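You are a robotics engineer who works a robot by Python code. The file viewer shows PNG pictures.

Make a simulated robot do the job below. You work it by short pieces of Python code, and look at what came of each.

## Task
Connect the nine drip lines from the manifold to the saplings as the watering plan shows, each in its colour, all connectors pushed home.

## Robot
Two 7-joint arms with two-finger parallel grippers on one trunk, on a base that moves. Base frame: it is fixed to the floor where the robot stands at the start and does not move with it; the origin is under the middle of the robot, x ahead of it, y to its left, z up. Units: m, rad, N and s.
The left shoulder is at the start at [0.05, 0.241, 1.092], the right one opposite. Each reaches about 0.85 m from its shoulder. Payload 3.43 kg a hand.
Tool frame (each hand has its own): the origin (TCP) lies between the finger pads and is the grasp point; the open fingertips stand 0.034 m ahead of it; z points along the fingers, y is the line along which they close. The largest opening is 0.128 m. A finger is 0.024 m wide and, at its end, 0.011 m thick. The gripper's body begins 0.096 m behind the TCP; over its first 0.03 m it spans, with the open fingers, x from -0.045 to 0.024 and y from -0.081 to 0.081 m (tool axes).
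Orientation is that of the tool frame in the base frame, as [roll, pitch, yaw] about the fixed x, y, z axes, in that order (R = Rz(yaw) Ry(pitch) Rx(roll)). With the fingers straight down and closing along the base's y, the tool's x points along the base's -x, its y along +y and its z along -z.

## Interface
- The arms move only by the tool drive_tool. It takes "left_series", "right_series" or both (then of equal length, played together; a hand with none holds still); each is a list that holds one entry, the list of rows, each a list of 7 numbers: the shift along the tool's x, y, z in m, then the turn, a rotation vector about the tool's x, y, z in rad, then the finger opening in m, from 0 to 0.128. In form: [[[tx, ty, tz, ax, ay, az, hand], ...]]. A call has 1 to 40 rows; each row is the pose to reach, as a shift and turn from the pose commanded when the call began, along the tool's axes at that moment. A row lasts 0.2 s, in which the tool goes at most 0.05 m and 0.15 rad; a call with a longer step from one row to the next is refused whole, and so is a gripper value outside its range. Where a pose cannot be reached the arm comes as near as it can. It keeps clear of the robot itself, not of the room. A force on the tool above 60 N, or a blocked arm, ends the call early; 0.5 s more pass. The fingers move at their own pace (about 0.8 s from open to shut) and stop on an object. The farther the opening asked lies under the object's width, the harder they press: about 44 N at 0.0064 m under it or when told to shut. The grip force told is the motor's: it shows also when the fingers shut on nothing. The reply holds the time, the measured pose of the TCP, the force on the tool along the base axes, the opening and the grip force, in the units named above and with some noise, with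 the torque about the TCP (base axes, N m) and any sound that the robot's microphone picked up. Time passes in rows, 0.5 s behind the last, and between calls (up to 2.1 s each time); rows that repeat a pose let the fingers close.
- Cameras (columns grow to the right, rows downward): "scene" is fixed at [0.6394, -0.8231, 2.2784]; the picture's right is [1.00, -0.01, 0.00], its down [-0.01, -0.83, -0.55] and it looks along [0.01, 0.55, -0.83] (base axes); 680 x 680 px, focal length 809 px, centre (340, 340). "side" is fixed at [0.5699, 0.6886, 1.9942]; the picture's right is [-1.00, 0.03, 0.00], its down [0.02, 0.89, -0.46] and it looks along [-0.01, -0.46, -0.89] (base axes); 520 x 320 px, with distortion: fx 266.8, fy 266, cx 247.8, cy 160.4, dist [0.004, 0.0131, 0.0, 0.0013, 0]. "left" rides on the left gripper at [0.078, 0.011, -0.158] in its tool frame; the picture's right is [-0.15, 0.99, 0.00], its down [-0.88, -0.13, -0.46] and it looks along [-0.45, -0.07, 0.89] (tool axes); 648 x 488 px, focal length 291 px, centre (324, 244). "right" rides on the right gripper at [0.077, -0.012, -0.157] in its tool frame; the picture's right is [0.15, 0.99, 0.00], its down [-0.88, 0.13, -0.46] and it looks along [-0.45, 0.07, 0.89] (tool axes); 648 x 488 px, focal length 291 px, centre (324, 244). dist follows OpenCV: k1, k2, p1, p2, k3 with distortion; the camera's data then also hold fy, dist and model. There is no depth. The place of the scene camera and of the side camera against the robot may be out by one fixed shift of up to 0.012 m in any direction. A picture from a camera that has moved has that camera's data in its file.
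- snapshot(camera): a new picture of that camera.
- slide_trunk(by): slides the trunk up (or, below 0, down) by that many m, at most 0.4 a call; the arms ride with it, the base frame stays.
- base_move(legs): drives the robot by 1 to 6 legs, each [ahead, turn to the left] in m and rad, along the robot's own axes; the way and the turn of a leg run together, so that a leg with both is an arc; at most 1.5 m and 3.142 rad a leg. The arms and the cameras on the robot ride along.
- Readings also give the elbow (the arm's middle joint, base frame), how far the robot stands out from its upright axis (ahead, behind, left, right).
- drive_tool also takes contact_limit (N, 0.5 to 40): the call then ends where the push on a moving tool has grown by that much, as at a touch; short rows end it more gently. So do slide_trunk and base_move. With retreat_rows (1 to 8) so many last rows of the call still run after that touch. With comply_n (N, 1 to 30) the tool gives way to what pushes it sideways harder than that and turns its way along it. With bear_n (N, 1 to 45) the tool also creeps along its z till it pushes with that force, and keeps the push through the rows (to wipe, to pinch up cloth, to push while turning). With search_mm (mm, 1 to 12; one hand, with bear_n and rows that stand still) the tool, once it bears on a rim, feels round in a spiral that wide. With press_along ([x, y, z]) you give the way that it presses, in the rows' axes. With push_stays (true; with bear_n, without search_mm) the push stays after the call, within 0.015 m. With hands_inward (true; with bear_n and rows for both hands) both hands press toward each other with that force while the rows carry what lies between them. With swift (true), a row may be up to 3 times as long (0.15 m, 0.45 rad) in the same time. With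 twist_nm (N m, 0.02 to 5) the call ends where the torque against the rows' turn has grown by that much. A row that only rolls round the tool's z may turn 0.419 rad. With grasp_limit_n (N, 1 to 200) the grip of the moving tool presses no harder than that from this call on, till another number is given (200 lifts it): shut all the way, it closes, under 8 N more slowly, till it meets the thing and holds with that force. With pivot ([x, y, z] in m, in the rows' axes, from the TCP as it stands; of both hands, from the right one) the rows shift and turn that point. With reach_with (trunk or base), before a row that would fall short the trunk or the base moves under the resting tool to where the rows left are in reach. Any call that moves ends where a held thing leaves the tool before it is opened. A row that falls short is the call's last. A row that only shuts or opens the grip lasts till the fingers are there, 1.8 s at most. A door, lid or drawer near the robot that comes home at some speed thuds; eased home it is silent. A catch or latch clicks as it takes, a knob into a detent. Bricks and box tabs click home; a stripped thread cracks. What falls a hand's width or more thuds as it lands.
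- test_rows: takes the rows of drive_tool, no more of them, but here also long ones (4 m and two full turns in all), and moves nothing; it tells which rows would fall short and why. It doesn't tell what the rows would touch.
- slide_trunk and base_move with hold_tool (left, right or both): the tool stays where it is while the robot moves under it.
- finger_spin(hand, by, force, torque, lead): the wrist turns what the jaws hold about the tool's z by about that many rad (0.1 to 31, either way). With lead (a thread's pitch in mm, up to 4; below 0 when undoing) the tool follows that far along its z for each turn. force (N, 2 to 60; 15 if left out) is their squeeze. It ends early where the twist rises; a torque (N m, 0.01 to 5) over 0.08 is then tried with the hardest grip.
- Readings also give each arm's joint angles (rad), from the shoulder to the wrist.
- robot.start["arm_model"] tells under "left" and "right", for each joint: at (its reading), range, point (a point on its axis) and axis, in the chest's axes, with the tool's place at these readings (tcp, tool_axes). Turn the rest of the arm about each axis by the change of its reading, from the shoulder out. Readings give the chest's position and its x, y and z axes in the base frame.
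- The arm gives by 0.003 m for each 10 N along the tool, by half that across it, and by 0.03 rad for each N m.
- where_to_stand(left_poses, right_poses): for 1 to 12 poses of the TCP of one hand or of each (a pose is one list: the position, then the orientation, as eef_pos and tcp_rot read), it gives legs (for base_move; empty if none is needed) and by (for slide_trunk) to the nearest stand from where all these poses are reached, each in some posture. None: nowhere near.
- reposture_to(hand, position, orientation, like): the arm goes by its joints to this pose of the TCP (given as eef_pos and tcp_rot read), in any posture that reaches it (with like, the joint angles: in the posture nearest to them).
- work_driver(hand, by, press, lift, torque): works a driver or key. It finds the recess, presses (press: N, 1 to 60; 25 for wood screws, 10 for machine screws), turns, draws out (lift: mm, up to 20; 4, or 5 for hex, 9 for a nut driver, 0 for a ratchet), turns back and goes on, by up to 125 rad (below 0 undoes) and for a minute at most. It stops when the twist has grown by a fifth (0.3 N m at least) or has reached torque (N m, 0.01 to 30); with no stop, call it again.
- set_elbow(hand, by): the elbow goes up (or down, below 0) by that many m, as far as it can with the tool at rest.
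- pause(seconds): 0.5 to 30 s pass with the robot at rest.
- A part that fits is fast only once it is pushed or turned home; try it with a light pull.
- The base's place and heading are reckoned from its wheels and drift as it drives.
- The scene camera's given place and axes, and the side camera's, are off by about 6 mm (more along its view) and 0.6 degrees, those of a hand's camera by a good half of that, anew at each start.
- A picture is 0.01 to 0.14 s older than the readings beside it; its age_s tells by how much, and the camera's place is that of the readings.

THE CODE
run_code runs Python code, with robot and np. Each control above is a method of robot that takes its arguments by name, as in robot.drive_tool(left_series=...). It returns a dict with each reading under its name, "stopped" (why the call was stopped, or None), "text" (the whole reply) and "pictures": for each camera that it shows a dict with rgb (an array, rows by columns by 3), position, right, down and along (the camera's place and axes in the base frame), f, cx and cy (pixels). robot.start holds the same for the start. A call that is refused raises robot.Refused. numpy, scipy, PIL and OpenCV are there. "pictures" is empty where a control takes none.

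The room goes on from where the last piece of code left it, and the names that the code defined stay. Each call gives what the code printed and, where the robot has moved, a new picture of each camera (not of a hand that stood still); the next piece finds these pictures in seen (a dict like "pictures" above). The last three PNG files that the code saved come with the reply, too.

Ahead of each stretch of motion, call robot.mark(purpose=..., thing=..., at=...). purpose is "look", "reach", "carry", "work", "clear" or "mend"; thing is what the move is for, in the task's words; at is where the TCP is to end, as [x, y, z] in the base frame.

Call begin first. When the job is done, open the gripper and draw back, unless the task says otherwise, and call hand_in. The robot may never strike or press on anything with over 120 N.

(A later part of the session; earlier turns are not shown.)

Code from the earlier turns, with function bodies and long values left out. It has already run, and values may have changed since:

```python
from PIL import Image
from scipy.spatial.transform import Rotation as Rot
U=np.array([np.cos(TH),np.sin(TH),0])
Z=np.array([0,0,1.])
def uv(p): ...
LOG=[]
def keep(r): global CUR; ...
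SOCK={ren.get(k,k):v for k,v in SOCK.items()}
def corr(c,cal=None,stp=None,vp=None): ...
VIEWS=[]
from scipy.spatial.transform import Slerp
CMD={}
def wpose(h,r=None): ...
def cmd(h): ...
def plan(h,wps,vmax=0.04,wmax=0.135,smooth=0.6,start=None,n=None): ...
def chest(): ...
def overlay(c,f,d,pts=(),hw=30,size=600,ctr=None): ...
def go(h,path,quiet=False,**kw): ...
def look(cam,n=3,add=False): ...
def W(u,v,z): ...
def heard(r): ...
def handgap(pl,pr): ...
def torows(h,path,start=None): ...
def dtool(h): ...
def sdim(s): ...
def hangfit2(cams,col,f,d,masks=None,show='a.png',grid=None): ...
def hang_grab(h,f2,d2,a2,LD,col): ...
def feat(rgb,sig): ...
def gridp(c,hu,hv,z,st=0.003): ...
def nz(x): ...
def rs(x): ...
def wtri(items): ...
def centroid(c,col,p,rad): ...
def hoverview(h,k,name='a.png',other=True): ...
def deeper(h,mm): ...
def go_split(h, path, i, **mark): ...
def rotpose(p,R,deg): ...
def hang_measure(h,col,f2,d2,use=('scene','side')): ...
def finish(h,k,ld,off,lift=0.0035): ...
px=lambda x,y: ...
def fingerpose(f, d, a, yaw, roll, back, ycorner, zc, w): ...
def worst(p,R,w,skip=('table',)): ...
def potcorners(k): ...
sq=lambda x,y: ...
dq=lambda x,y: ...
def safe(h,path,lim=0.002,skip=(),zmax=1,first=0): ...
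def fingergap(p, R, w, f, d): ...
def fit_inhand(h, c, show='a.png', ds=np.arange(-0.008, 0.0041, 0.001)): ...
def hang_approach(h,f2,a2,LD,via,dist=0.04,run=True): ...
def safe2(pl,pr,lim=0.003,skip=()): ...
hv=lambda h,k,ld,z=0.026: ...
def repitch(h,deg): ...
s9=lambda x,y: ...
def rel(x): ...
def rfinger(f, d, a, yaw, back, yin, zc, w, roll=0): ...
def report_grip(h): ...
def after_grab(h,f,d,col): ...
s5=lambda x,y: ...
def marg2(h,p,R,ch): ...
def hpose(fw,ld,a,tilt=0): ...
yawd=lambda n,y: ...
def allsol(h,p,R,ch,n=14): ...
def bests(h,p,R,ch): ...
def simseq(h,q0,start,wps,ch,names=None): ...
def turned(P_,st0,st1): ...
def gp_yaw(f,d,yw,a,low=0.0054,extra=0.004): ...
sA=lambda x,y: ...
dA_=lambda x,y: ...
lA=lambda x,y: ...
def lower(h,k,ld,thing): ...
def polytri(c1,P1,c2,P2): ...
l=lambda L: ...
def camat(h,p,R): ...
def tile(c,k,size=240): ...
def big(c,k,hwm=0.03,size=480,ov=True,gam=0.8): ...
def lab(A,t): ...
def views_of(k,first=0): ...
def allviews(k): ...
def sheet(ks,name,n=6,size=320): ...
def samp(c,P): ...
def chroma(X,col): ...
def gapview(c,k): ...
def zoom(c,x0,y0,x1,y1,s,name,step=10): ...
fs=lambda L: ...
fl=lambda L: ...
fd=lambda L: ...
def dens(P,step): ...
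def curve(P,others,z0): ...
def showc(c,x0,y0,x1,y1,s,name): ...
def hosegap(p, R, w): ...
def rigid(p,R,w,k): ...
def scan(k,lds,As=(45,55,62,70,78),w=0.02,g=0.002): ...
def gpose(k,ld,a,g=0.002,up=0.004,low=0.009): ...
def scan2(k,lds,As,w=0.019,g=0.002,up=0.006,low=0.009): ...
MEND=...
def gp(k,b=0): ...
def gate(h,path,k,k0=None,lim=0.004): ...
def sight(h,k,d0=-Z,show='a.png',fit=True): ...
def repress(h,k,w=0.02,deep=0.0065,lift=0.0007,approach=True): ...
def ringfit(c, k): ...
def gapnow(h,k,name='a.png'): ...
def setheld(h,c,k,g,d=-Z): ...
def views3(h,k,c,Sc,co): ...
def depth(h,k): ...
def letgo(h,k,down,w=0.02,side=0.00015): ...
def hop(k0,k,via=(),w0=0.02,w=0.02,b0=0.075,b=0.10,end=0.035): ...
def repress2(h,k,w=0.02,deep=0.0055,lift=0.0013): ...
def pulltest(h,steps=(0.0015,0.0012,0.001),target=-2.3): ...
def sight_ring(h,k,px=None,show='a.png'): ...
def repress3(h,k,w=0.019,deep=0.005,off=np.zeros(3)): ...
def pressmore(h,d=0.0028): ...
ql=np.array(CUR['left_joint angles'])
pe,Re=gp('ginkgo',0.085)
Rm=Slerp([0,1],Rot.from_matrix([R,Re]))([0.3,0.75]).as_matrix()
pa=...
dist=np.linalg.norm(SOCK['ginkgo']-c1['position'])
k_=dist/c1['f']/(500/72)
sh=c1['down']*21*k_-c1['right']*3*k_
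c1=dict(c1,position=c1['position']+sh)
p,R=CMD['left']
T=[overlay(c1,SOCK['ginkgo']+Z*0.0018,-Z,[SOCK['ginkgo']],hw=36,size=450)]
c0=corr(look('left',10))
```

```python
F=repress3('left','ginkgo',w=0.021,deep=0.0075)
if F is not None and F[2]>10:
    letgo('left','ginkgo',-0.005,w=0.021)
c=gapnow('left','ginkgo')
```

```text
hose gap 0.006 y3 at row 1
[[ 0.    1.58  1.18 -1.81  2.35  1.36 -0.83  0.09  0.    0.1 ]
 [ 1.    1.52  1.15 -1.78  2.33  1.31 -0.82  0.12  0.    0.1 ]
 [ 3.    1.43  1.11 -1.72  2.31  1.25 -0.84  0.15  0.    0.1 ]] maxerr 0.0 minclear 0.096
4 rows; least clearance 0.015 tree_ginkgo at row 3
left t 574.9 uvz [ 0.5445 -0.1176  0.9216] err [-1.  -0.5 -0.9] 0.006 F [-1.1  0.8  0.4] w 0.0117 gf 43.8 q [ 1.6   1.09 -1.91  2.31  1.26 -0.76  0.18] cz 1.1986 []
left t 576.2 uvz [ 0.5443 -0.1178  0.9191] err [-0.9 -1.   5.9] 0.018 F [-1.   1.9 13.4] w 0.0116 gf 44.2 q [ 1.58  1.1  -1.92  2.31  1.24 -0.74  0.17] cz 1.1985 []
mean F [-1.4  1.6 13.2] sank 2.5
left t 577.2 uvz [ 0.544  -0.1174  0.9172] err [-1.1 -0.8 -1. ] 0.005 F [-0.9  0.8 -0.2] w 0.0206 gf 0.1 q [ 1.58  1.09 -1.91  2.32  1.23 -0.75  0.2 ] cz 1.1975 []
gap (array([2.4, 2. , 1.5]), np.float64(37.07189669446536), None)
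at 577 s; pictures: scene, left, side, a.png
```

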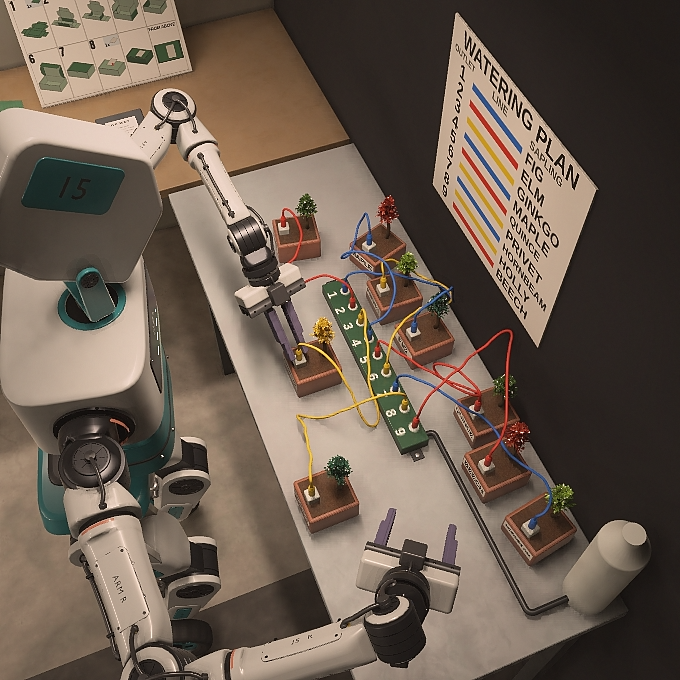

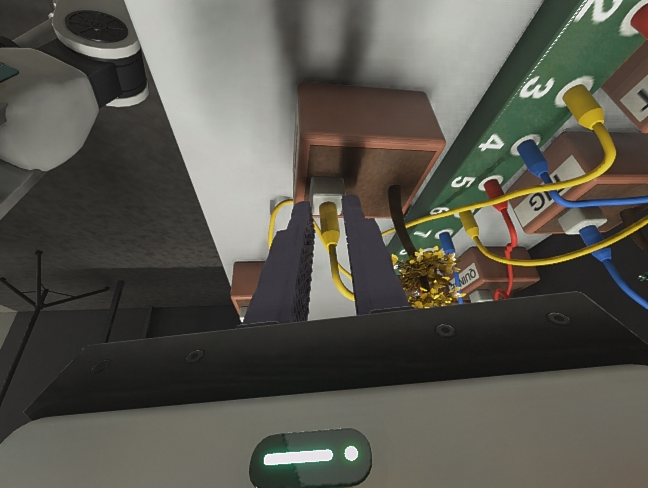

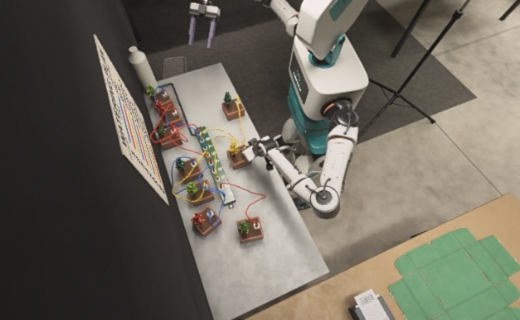

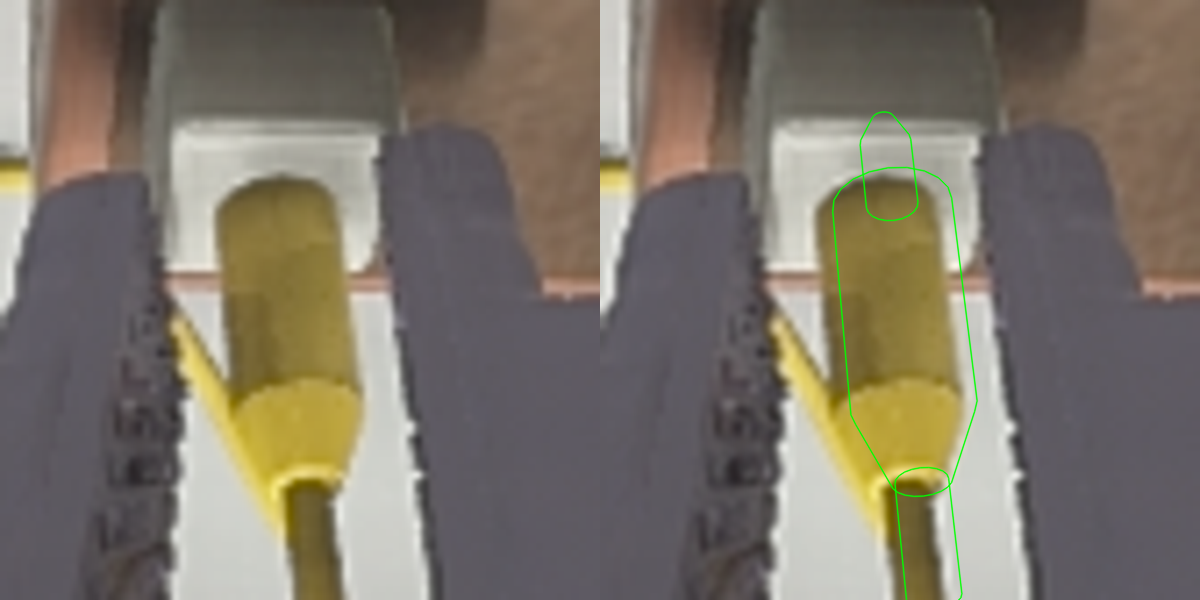

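```python
Rr=corr(look('right',12));Sc=corr(look('scene',12));v43=corr(VIEWS[43],vp=VIEWS[43]['vp'])
f9,d9=hangfit2([v43,Rr,Sc],'r',SOCK['m9']+Z*0.0057,-Z,show='a.png');print(uv(f9-SOCK['m9'])*1000)
MEND['m9']=(179,62,0.0057,0.0045)
p,R=cmd('left');pe,Re=gp('m9',0.10);Rm=Slerp([0,1],Rot.from_matrix([R,Re]))([0.1,0.4,0.8]).as_matrix()
pa=plan('left',[(p-R[:,2]*0.07,R,0.021),(W(0.57,-0.10,1.05),Rm[0],0.021),(W(0.635,-0.21,1.065),Rm[1],0.021),(W(0.655,-0.32,1.02),Rm[2],0.021),(pe,Re,0.021),(*gp('m9',0.035),0.021)],vmax=0.036,smooth=0.55)
for p,R,w in pa: print(uv(p).round(3),'%.3f %s'%hosegap(p,R,w),'%.3f %s'%rigid(p,R,w,'ginkgo'))
handgap(pa,[(*cmd('right'),0)]*len(pa));print(gate('left',pa,'m9','ginkgo'))
```

```text
f [ 0.7147 -0.3474  0.8389] d [-0.0803  0.0473 -0.9957] scale 0.971 err 0.038
[-0.4667 -2.5554  8.3379]
[ 0.543 -0.109  0.931] 0.008 y3 0.017 tree_ginkgo
[ 0.54  -0.093  0.961] 0.024 y3 0.018 tree_ginkgo
[ 0.545 -0.087  0.993] 0.041 y3 0.017 tree_ginkgo
[ 0.558 -0.094  1.023] 0.059 y3 0.011 tree_ginkgo
[ 0.575 -0.112  1.046] 0.070 y3 0.014 tree_ginkgo
[ 0.593 -0.139  1.055] 0.074 y3 0.015 tree_ginkgo
[ 0.61  -0.168  1.059] 0.082 y3 0.030 tree_ginkgo
[ 0.626 -0.198  1.061] 0.096 y3 0.053 tree_ginkgo
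[ 0.637 -0.228  1.057] 0.104 y3 0.075 tree_ginkgo
[ 0.643 -0.255  1.047] 0.106 y3 0.091 tree_ginkgo
[ 0.648 -0.282  1.035] 0.093 y8 0.108 tree_ginkgo
[ 0.652 -0.307  1.023] 0.079 y8 0.103 plug_m8
[ 0.653 -0.326  1.003] 0.059 y8 0.086 plug_m8
[ 0.654 -0.338  0.974] 0.036 y8 0.063 plug_m9
[ 0.664 -0.343  0.942] 0.022 y8 0.033 plug_m9
[ 0.676 -0.344  0.918] 0.017 y8 0.012 plug_m9
[ 0.681 -0.344  0.907] 0.012 r9 0.008 plug_m9
hand gap 0.183 tcp dist [0.57 0.57 0.54 0.48 0.43 0.38 0.35 0.37 0.39]
hose gap 0.008 y3 at row 0
[[ 0.    1.57  1.14 -1.85  2.34  1.3  -0.8   0.14  0.    0.1 ]
 [ 8.    1.75  0.55 -1.57  1.96  1.33 -1.26  0.97  0.    0.15]
 [16.    1.49 -0.11 -1.74  1.21  1.05 -1.38  1.59  0.    0.1 ]] maxerr 0.0 minclear 0.093
17 rows; least clearance 0.011 tree_ginkgo at row 3
True
at 577 s; pictures: scene, side, a.png
```

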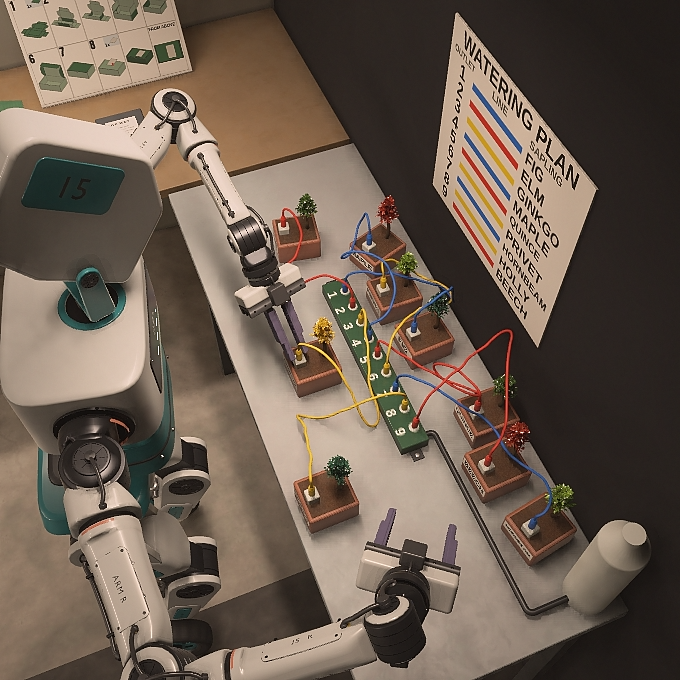

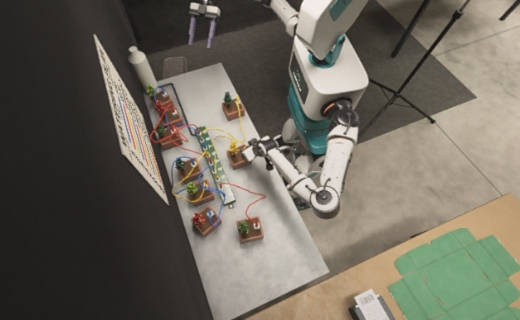

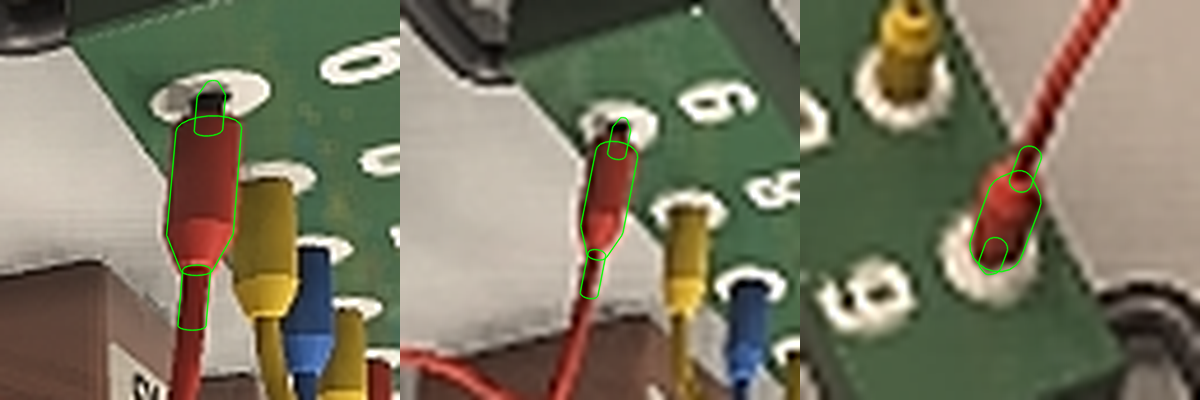

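```python
MEND['m9']=(179,62,0.006,0.0045);d9=-Z*np.cos(0.07)-U*np.sin(0.07)
p,R=cmd('left')
pa=plan('left',[(p-R[:,2]*0.075,R,0.021),(W(0.558,-0.10,1.06),Rm[0],0.021),(W(0.63,-0.21,1.075),Rm[1],0.021),(W(0.655,-0.32,1.02),Rm[2],0.021),(pe,Re,0.021),(*gp('m9',0.035),0.021)],vmax=0.036,smooth=0.55)
if gate('left',pa,'m9','ginkgo',lim=0.012):
    robot.mark(purpose='mend',thing='red drip line connector at outlet 9, pulled half out',at=gp('m9')[0].tolist())
    r=go('left',pa)
    c1=sight_ring('left','m9');print(uv(CMD['left'][0]),uv(wpose('left')[0]),uv(gp('m9',0.035)[0]));print(gapview(c1,'m9'))
    c0=corr(look('left',10));T=[]
    for k in('m8','m7','m6','m5'):
        cc=ringfit(c0,k);print(k,gapview(cc,k));T.append(lab(big(cc,k,hwm=0.035,ov=False,size=400,gam=0.7),k))
    for k in('beech','hornbeam','fig','quince'):
        try:T.append(lab(big(c0,k,hwm=0.035,ov=False,size=400,gam=0.7),k))
        except Exception as e:T.append(np.zeros((400,400,3),np.uint8))
    Image.fromarray(np.vstack([np.hstack(T[:4]),np.hstack(T[4:])])).save('b.png')
```

```text
hose gap 0.008 y3 at row 0
[[ 0.    1.57  1.14 -1.85  2.34  1.3  -0.8   0.14  0.    0.1 ]
 [ 8.    1.78  0.57 -1.56  1.98  1.36 -1.27  0.95  0.    0.15]
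 [16.    1.49 -0.11 -1.74  1.21  1.06 -1.38  1.6   0.    0.1 ]] maxerr 0.0 minclear 0.092
17 rows; least clearance 0.018 tree_ginkgo at row 0
left t 581.1 uvz [ 0.6814 -0.3469  0.9067] err [ 0.2 -2.6 -1. ] 0.006 F [ 0.5  0.1 -0.4] w 0.0206 gf 0.0 q [ 1.62 -0.16 -1.93  1.19  1.24 -1.25  1.65] cz 1.1989 []
shift [-0.6 -0.7 -0.6]
[ 0.6815 -0.3464  0.9067] [ 0.6814 -0.3469  0.9067] [ 0.6812 -0.3443  0.9077]
(array([7.2, 6.7, 6.3]), np.float64(45.803164444924995), np.float64(0.01090000000000001))
m8 (array([0.7, 0.9, 1. ]), np.float64(45.316326810052026), np.float64(0.01090000000000001))
m7 None
m6 (array([0.9, 1.3, 1.2]), np.float64(39.70908986702089), np.float64(0.010800000000000011))
m5 (array([3.5, 1.7, 0.6]), np.float64(36.26875851556235), None)
at 581 s; pictures: scene, left, side, a.png, b.png
```

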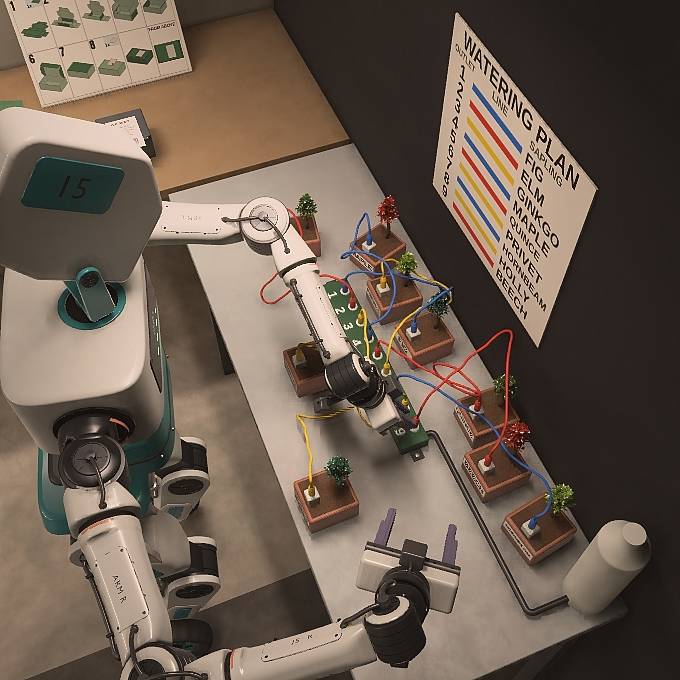

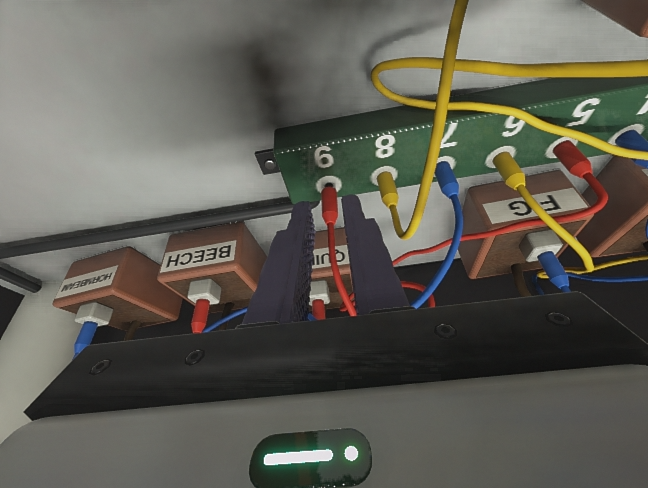

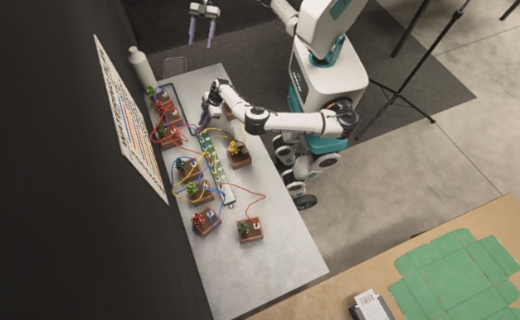

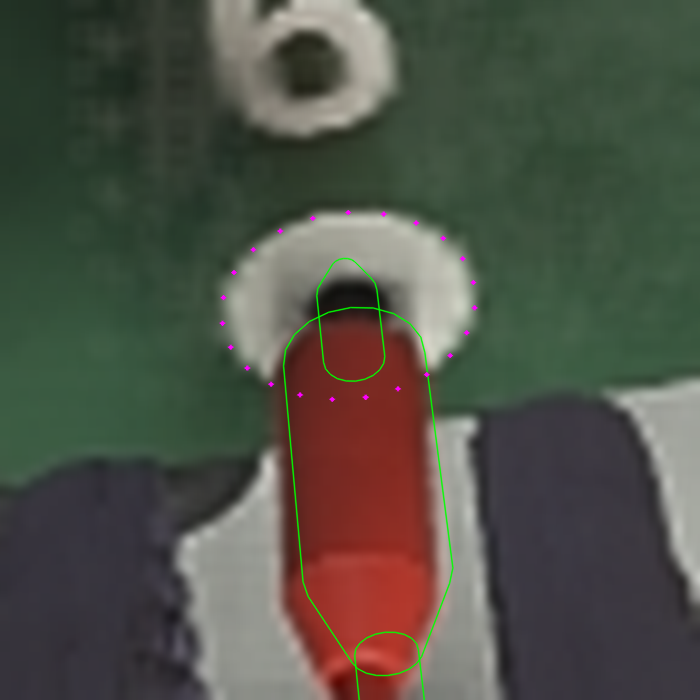

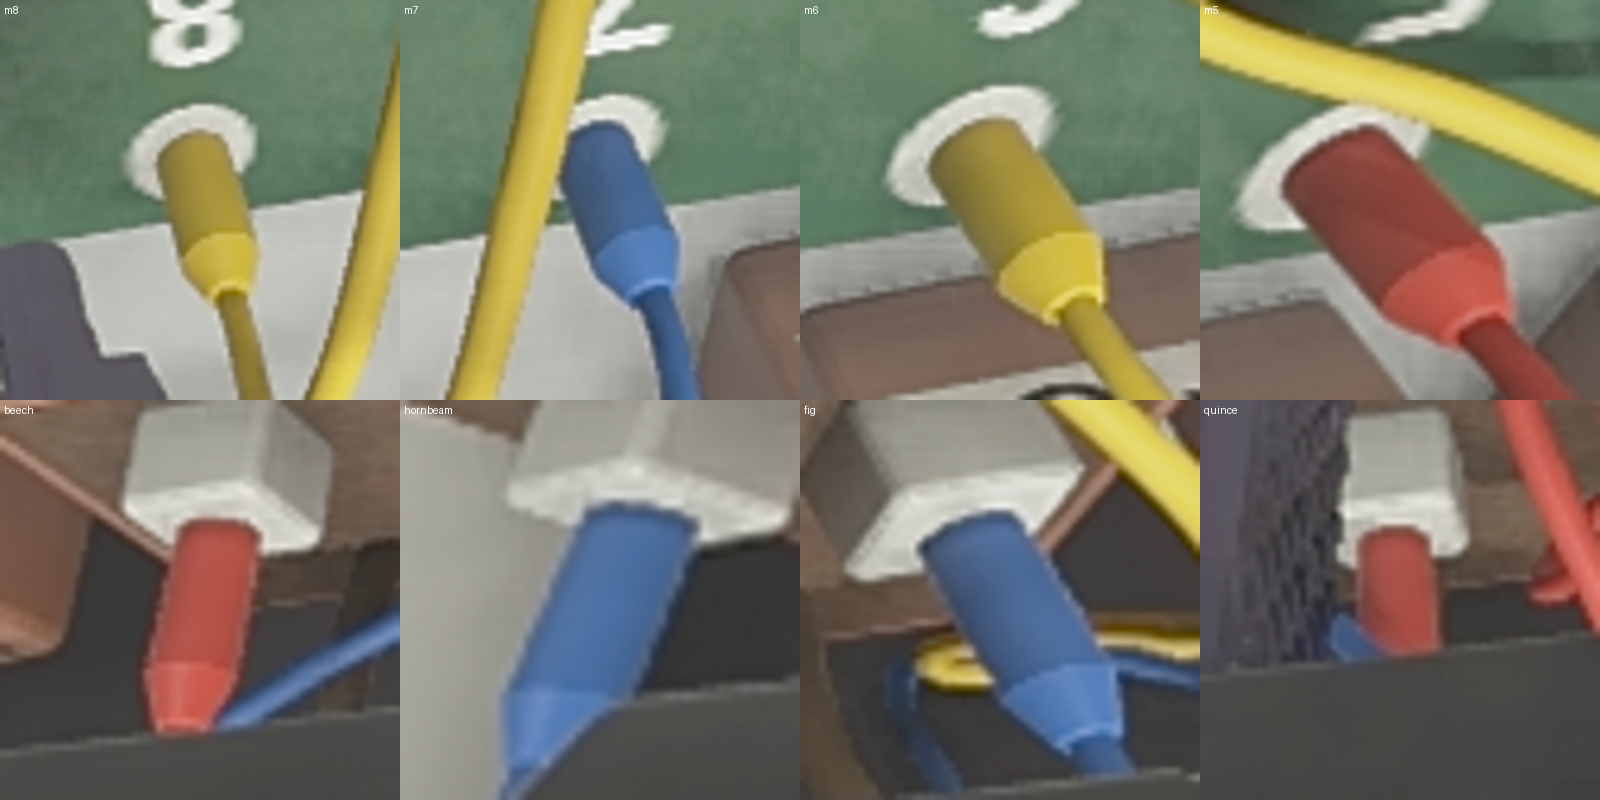

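```python
h='left';k='m9';p,R=gp(k);p=p+U*0.001;p0,R0=cmd(h);lat=(p-p0)-((p-p0)@R[:,2])*R[:,2]
path=plan(h,[(p0+lat*0.9+(p-p0-lat)*0.3,R,0.021),(p,R,0.021)],vmax=0.013)
if gate(h,path,k):
    r=go(h,path+[(p,R,0)],contact_limit=8);z0=wpose(h)[0][2]
    if not r['stopped'] and 0.009<r['left_gripper_width']<0.013:
        F=np.array(r['left_contact_force']);p=p+F*[1,1,0]*0.0003
        Q=Rot.from_rotvec(np.cross(d9,-Z)*0.85);path=[]
        for s,z in((0.5,0),(1,-0.001),(1,-0.004),(1,-0.007),(1,-0.01),(1,-0.0125),(1,-0.014),(1,-0.014),(1,-0.014)):
            q=Rot.from_rotvec(Q.as_rotvec()*s);path.append((SOCK[k]+q.apply(p-SOCK[k])+Z*z,q.as_matrix()@R,0))
        print(uv(path[1][0]-p)*1000)
        robot.mark(purpose='work',thing='press the connector home at outlet 9',at=(p-Z*0.006).tolist())
        r=go(h,path,contact_limit=28);print('sank %.1f'%((z0-wpose(h)[0][2])*1000),uv(np.array(r['left_mean force'])).round(1))
c=gapnow('left','m9')
```

```text
hose gap 0.007 r9 at row 1
[[ 0.    1.58 -0.14 -1.89  1.18  1.19 -1.28  1.64  0.    0.1 ]
 [ 2.    1.49 -0.14 -1.83  1.13  1.1  -1.29  1.59  0.    0.09]
 [ 4.    1.44 -0.13 -1.78  1.1   1.03 -1.3   1.55  0.    0.08]] maxerr 0.0 minclear 0.082
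5 rows; least clearance 0.016 plug_m8 at row 4
left t 583.4 uvz [ 0.6964 -0.345   0.8779] err [-2.2 -0.4  1.1] 0.004 F [-0.5 -0.5  0.2] w 0.0114 gf 43.8 q [ 1.55 -0.16 -1.96  1.11  1.2  -1.19  1.62] cz 1.1989 []
[-2.7128  0.     -2.0746]
left t 585.4 uvz [ 0.6932 -0.3434  0.8682] err [-2.6  1.3  6.5] 0.016 F [-3.5  0.5 11.6] w 0.0112 gf 44.3 q [ 1.56 -0.17 -2.02  1.16  1.13 -1.17  1.73] cz 1.1974 []
sank 9.7 [-3.7  0.8 12.6]
gap None
at 585 s; pictures: scene, left, side, a.png
```

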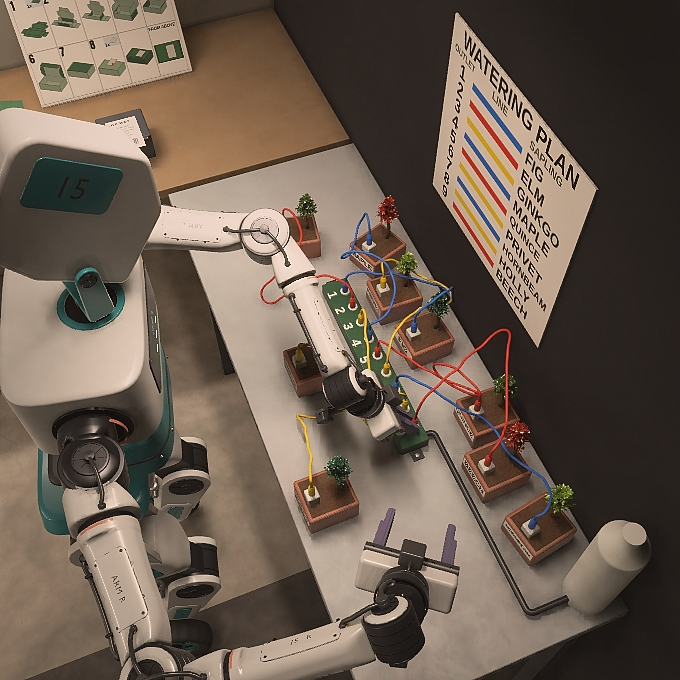

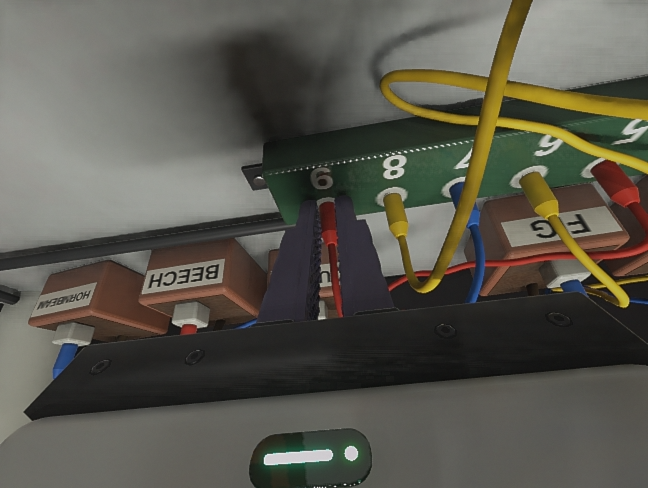

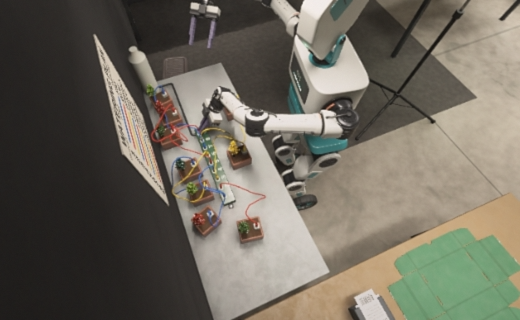

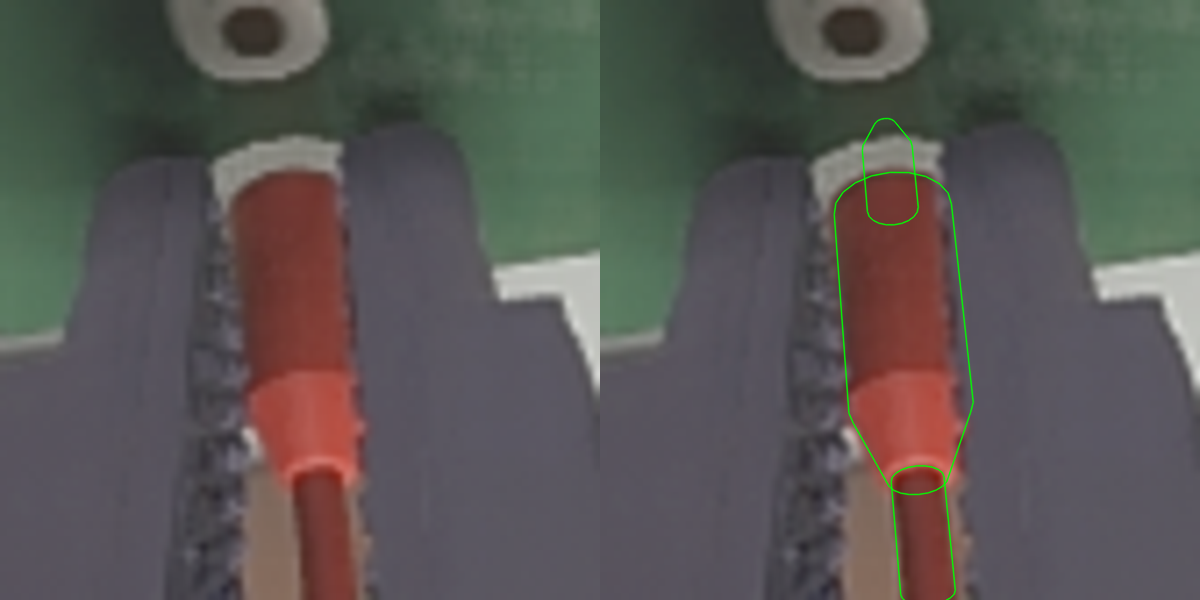

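```python
robot.mark(purpose='work',thing='light pull on the red connector at outlet 9',at=cmd('left')[0].tolist())
p,R=cmd('left');p=p-U*0.0008
r=go('left',[(p+Z*z,R,0) for z in(0.003,0.006,0.006,0.006)]);print(uv(np.array(r['left_mean force'])).round(1))
tot,F,dz=pulltest('left',steps=(0.0012,0.001,0.001,0.001));c=gapnow('left','m9')
```

```text
left t 586.3 uvz [ 0.6934 -0.3435  0.8684] err [-1.5  1.2  0.7] 0.009 F [-1.6  0.7  3. ] w 0.0112 gf 44.2 q [ 1.56 -0.18 -2.01  1.16  1.14 -1.18  1.72] cz 1.1973 []
[-1.   0.9  3.2]
left t 587.0 uvz [ 0.6937 -0.3435  0.8685] err [-1.3  1.2 -0.4] 0.007 F [ 0.5 -0.2 -0.2] w 0.0112 gf 43.6 q [ 1.56 -0.17 -2.01  1.16  1.14 -1.18  1.72] cz 1.1973 []
pulled 1.2 rose 0.1 [-0.2  0.1  0.5]
left t 588.3 uvz [ 0.6944 -0.3442  0.869 ] err [-0.6  0.6 -0.9] 0.005 F [-0.3  1.8 -0.4] w 0.0112 gf 44.1 q [ 1.56 -0.17 -2.01  1.16  1.15 -1.18  1.71] cz 1.1978 []
pulled 2.2 rose 0.6 [0.2 0.3 0.2]
left t 589.0 uvz [ 0.6942 -0.3449  0.8705] err [-0.8 -0.1 -0.4] 0.008 F [ 2.   0.1 -0.7] w 0.0112 gf 44.1 q [ 1.56 -0.17 -2.01  1.16  1.15 -1.18  1.71] cz 1.1978 []
pulled 3.2 rose 2.1 [ 1.1 -1.  -0.5]
gap None
at 589 s; pictures: scene, side, a.png
```

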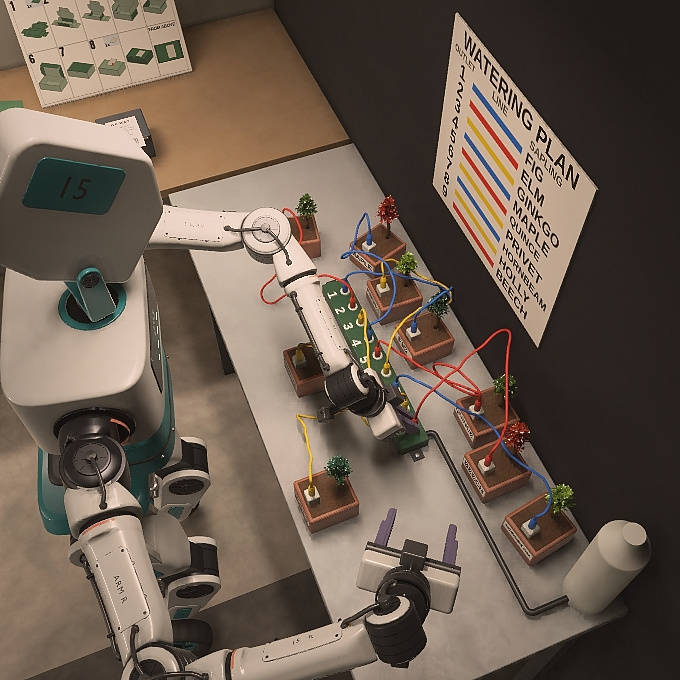

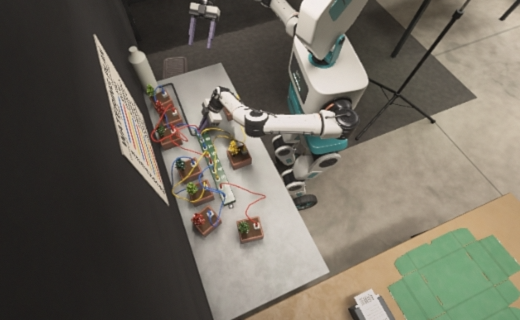

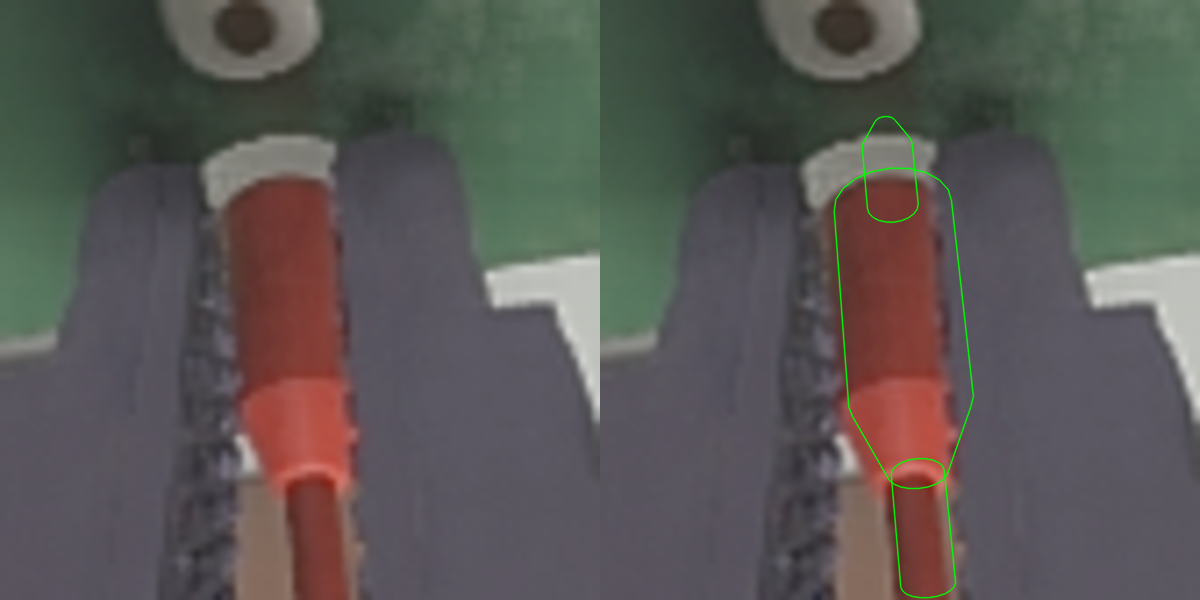

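```python
zs0=0.8684;T=[]
for i in range(6):
    p,R=cmd('left');r=go('left',[(p+Z*0.0013,R,0)]*3,quiet=True);F=uv(np.array(r['left_mean force']));print('rose %.1f'%((wpose('left')[0][2]-zs0)*1000),F.round(1),np.round(r['left_ft_torque'],2),heard(r))
    c=ringfit(corr(look('left',3)),'m9');T.append(big(c,'m9',size=320,gam=.7))
    if F[2]<-3.2 or heard(r): break
Image.fromarray(np.hstack(T)).save('a.png')
```

```text
rose 2.5 [ 1.9 -0.6  0.2] [-0.07 -0.02 -0.01] []
rose 3.3 [ 1.9 -1.2 -0.1] [-0.1   0.02 -0.06] []
rose 7.4 [-0.9 -0.1  0.4] [-0.04  0.06 -0.04] []
rose 7.5 [1.9 0.2 0. ] [ 0.03 -0.03  0.02] []
left t 592.9 uvz [ 0.6934 -0.3435  0.8779] err [-1.5  1.2  0.5] 0.002 F [1.4 2.7 0.7] w 0.0112 gf 43.6 q [ 1.57 -0.17 -2.    1.17  1.16 -1.19  1.71] cz 1.1979 ['heard: pop']
rose 9.5 [0.6 2.1 0. ] [ 0.12 -0.02  0.05] ['heard: pop']
at 593 s; pictures: scene, left, side, a.png
```

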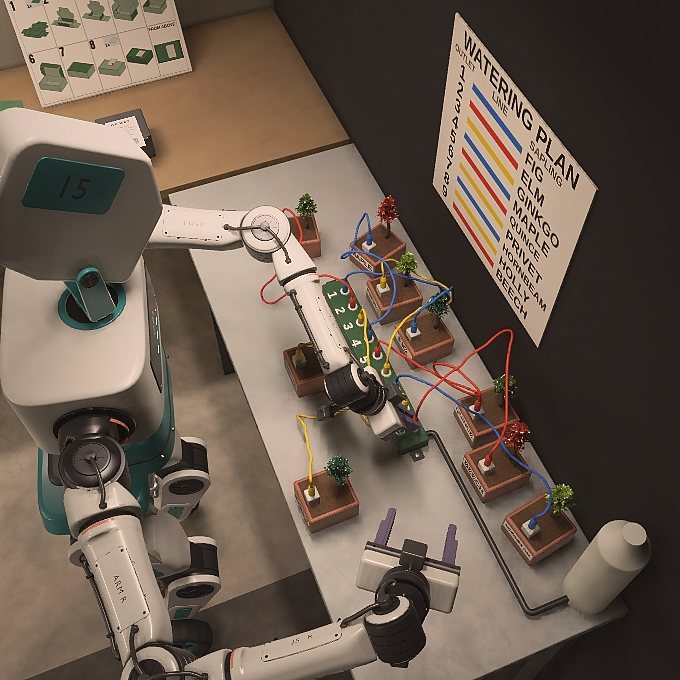

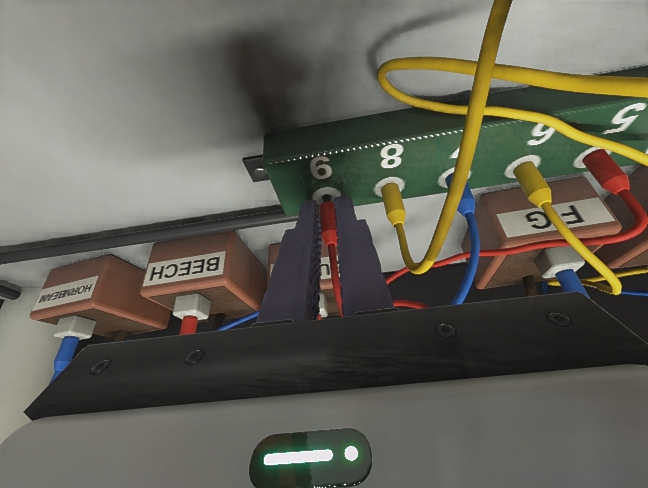

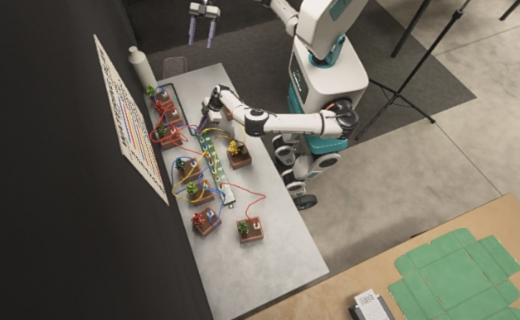

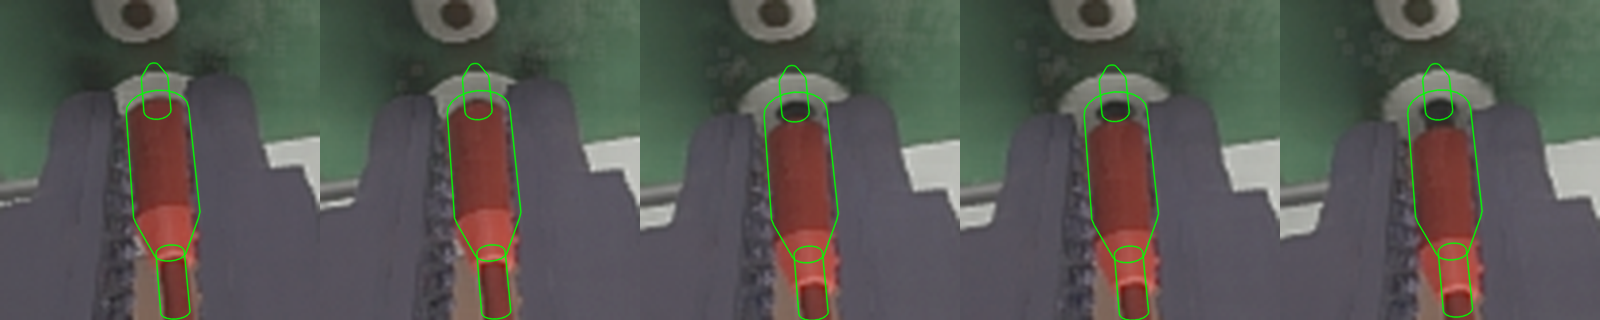

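```python
p,R=cmd('left');F=np.array(CUR['left_mean force']);p=p+F*[1,1,0]*0.0003
robot.mark(purpose='work',thing='press the connector home at outlet 9',at=(p-Z*0.0095).tolist())
r=go('left',[(p+Z*z,R,0) for z in(-0.0025,-0.005,-0.0075,-0.01,-0.0125,-0.015,-0.0165,-0.0165,-0.0165)],contact_limit=28);print('gap %.1f'%((wpose('left')[0][2]-zs0)*1000),uv(np.array(r['left_mean force'])).round(1))
c=gapnow('left','m9')
```

```text
left t 594.9 uvz [ 0.6932 -0.3449  0.8687] err [-2.  -0.8  7.8] 0.017 F [-2.9  2.5 14.3] w 0.0112 gf 44.0 q [ 1.55 -0.17 -2.01  1.16  1.12 -1.18  1.73] cz 1.1977 ['heard: snap']
gap 0.3 [-2.6  2.3 13.9]
gap None
at 595 s; pictures: scene, left, side, a.png
```

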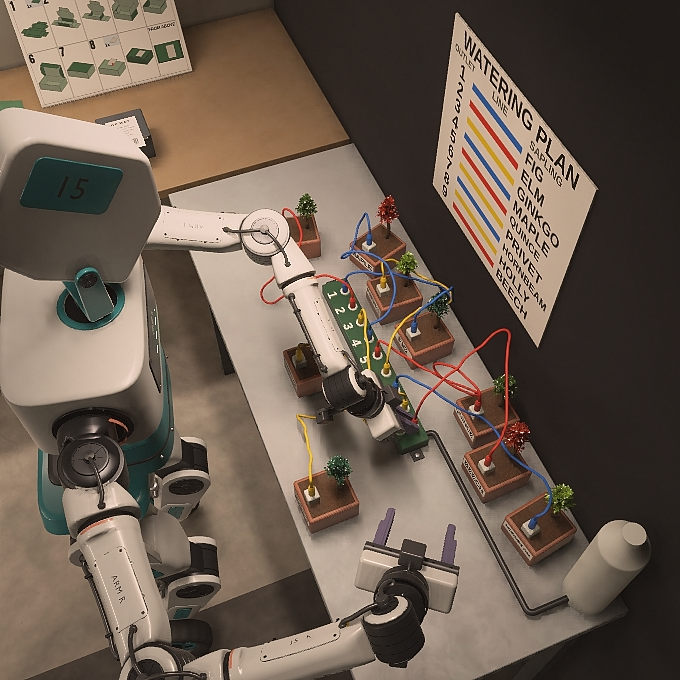

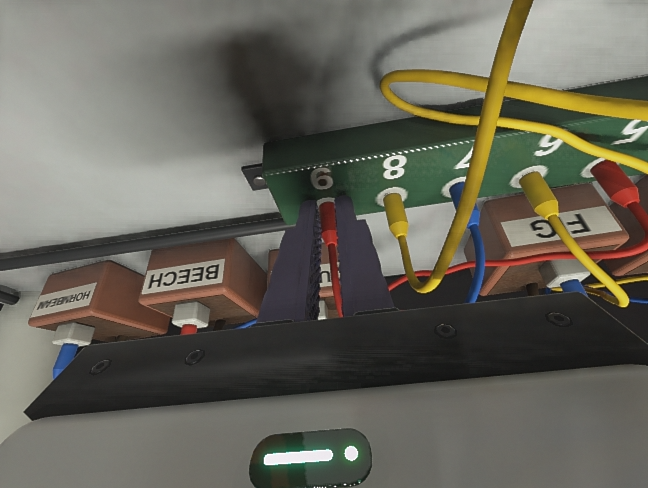

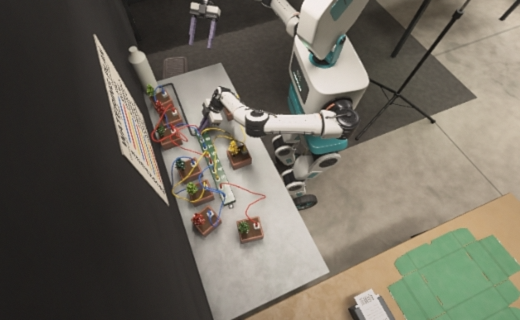

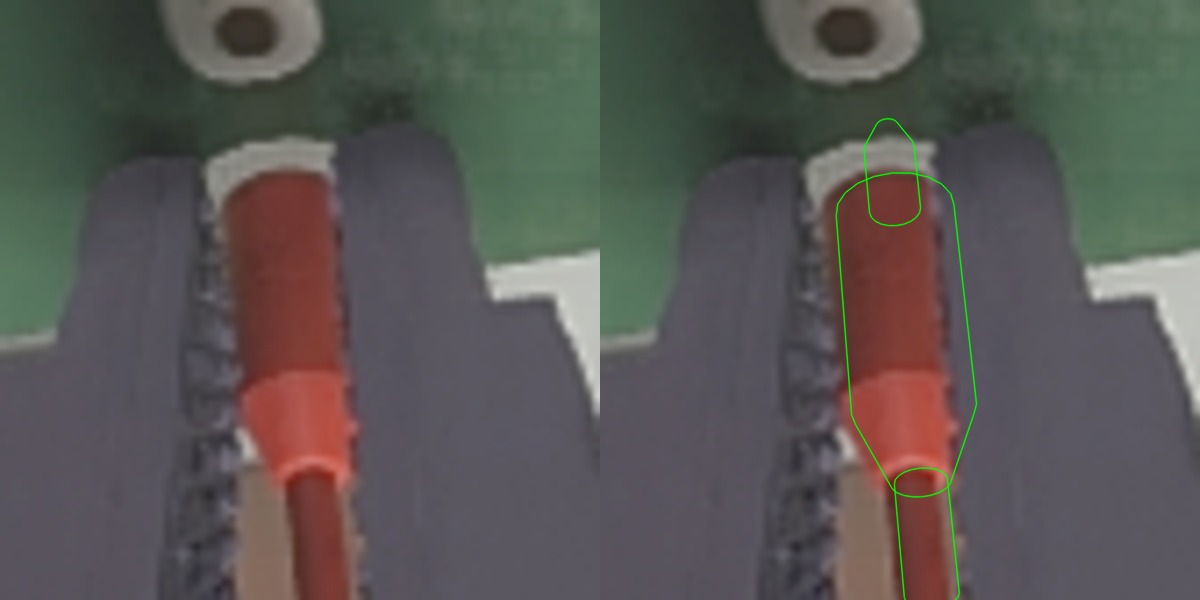

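```python
print(len(LOG))
def near(r,h):
    p=np.array(r[h+'_eef_pos']);R=Rot.from_euler('xyz',r[h+'_tcp_rot']).as_matrix();tip=p+R@np.array([0.004,0,0.044]);k=min(SOCK,key=lambda k:np.linalg.norm(SOCK[k]-tip));return k,np.linalg.norm(SOCK[k]-tip),p
for i,r in enumerate(LOG):
    if r['time_s']>526:break
    for h in('left','right'):
        k,d,p=near(r,h)
        if d<0.022 and r[h+'_gripper_width']<0.013:
            F=np.array(r.get(h+'_mean force',r[h+'_contact_force']));F2=np.array(r[h+'_contact_force'])
            print(i,r['time_s'],h[0],k,'z %.1f'%(p[2]*1000),'Fz %.1f/%.1f lat %.1f'%(F[2],F2[2],np.hypot(*F[:2])),heard(r),'STOP' if r['stopped'] else '',len(r.get('pictures',{})))
```

```text
192
7 18.8 r m1 z 880.9 Fz 0.0/0.0 lat 0.9 []  0
8 21.1 r m1 z 871.0 Fz 1.1/1.1 lat 3.0 [] STOP 0
9 23.5 r m1 z 868.0 Fz 13.6/13.6 lat 3.6 ['heard: snap']  0
10 24.6 r m1 z 871.7 Fz -6.6/-5.9 lat 1.5 []  0
17 43.6 r fig z 936.6 Fz 1.5/1.5 lat 1.4 [] STOP 0
18 45.1 r fig z 931.3 Fz 2.8/2.8 lat 1.3 []  0
19 47.6 r fig z 926.8 Fz -1.7/-1.5 lat 2.1 ['heard: snap']  0
33 107.6 l m5 z 872.6 Fz 3.6/3.6 lat 1.6 []  0
34 110.1 l m5 z 866.6 Fz -0.0/0.0 lat 3.0 ['heard: snap']  0
35 111.0 l m5 z 869.4 Fz -6.3/-6.3 lat 1.9 []  0
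38 124.6 r quince z 923.7 Fz 2.1/2.1 lat 1.1 []  0
39 127.5 r quince z 918.8 Fz -5.4/-5.6 lat 0.8 ['heard: snap']  0
48 185.2 r m6 z 875.6 Fz 2.6/2.6 lat 1.5 []  0
49 187.9 r m6 z 868.9 Fz -5.8/-5.4 lat 4.0 ['heard: snap']  0
51 194.8 l privet z 938.6 Fz -0.2/-0.2 lat 0.4 []  0
52 196.6 l privet z 923.8 Fz 2.9/2.9 lat 0.6 []  0
53 199.4 l privet z 918.4 Fz -6.2/-5.7 lat 0.4 ['heard: snap']  0
64 242.5 l m4 z 876.9 Fz 2.1/2.1 lat 3.0 []  0
65 245.1 l m4 z 872.4 Fz -6.3/-6.1 lat 3.5 ['heard: snap']  0
68 256.6 r maple z 925.9 Fz -0.1/-0.1 lat 2.2 [] STOP 0
69 259.5 r maple z 919.0 Fz -4.5/-4.9 lat 2.2 ['heard: snap']  0
83 301.9 l m3 z 871.8 Fz 3.1/3.1 lat 0.5 []  0
84 304.6 l m3 z 865.7 Fz -6.0/-6.3 lat 2.2 ['heard: snap']  0
87 313.7 r ginkgo z 928.4 Fz 2.9/2.9 lat 1.8 []  0
88 316.3 r ginkgo z 922.3 Fz -6.2/-6.3 lat 0.2 ['heard: snap']  0
97 351.2 r m2 z 876.0 Fz 1.9/1.9 lat 1.7 []  0
98 353.9 r m2 z 868.1 Fz -5.4/-5.7 lat 5.0 ['heard: snap']  0
101 362.9 l elm z 925.7 Fz 2.3/2.3 lat 2.7 []  0
102 365.7 l elm z 919.5 Fz -5.7/-6.0 lat 0.5 ['heard: snap']  0
112 408.9 l m7 z 874.0 Fz -2.6/-2.6 lat 2.1 [] STOP 0
113 411.9 l m7 z 867.1 Fz -4.1/-4.8 lat 3.1 ['heard: snap']  0
116 421.0 r hornbeam z 934.1 Fz 0.9/0.9 lat 1.5 [] STOP 0
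117 421.9 r hornbeam z 936.1 Fz -0.1/-0.1 lat 0.7 []  0
118 425.2 r hornbeam z 924.0 Fz -2.3/-3.7 lat 1.7 ['heard: snap']  0
127 457.8 l m8 z 881.0 Fz 0.1/0.1 lat 1.2 [] STOP 0
128 460.8 l m8 z 872.9 Fz -6.0/-5.0 lat 2.2 ['heard: snap']  0
131 470.3 r holly z 927.9 Fz -0.7/-0.7 lat 0.1 []  0
132 473.7 r holly z 919.8 Fz -6.2/-6.1 lat 0.4 ['heard: snap']  0
133 475.5 r holly z 914.8 Fz -3.4/-3.5 lat 2.4 []  0
142 509.3 l m9 z 877.5 Fz 3.9/3.9 lat 3.4 []  0
143 512.2 l m9 z 869.7 Fz -4.5/-5.0 lat 1.8 ['heard: snap']  0
146 521.4 r beech z 924.1 Fz 1.9/1.9 lat 2.1 []  0
147 523.9 r beech z 916.4 Fz -1.9/-2.8 lat 2.3 ['heard: snap']  0
at 595 s; pictures: none, as the robot has not moved
```

```python
p,R=cmd('left');F=np.array(CUR['left_mean force']);p=p+F*[1,1,0]*0.0002
robot.mark(purpose='work',thing='light pull on the red connector at outlet 9',at=p.tolist())
r=go('left',[(p+Z*z,R,0) for z in(0.003,0.006,0.0085,0.0085,0.0085)]);print('gap %.1f'%((wpose('left')[0][2]-zs0)*1000),uv(np.array(r['left_mean force'])).round(1))
tot=0;F=uv(np.array(r['left_mean force']))
if F[2]>-2.3: tot,F,dz=pulltest('left',steps=(0.001,0.001,0.001),target=-2.0)
print('gap %.1f'%((wpose('left')[0][2]-zs0)*1000))
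if F[2]<-2.0 and wpose('left')[0][2]-zs0<0.0015:
    letgo('left','m9',0.0045+tot*0.5,w=0.021);c=gapnow('left','m9')
```

```text
left t 596.0 uvz [ 0.6936 -0.3447  0.869 ] err [-1.  -1.  -0.4] 0.014 F [ 2.8 -1.5  0.3] w 0.0112 gf 44.0 q [ 1.55 -0.16 -2.    1.17  1.13 -1.18  1.72] cz 1.198 []
gap 0.6 [ 2.4 -1.2  0.2]
left t 596.7 uvz [ 0.6937 -0.3447  0.8691] err [-0.9 -1.1 -1.3] 0.013 F [ 1.2 -1.   0.5] w 0.0112 gf 43.8 q [ 1.55 -0.16 -2.    1.17  1.13 -1.18  1.72] cz 1.198 []
pulled 1.0 rose 0.1 [ 2.4 -2.1  0.2]
left t 597.4 uvz [ 0.6936 -0.3445  0.8691] err [-1.1 -0.9 -2.3] 0.014 F [ 4.1 -3.4  0. ] w 0.0112 gf 44.0 q [ 1.55 -0.16 -2.    1.18  1.13 -1.18  1.72] cz 1.198 []
pulled 2.0 rose 0.1 [ 4.  -2.4 -0.3]
left t 598.1 uvz [ 0.6927 -0.3436  0.871 ] err [-2.   0.  -1.4] 0.014 F [ 4.4 -2.9 -0.4] w 0.0111 gf 43.7 q [ 1.56 -0.16 -2.01  1.18  1.14 -1.17  1.72] cz 1.199 []
pulled 3.0 rose 2.0 [ 4.9 -3.8 -0.4]
gap 2.6
at 598 s; pictures: scene, side
```

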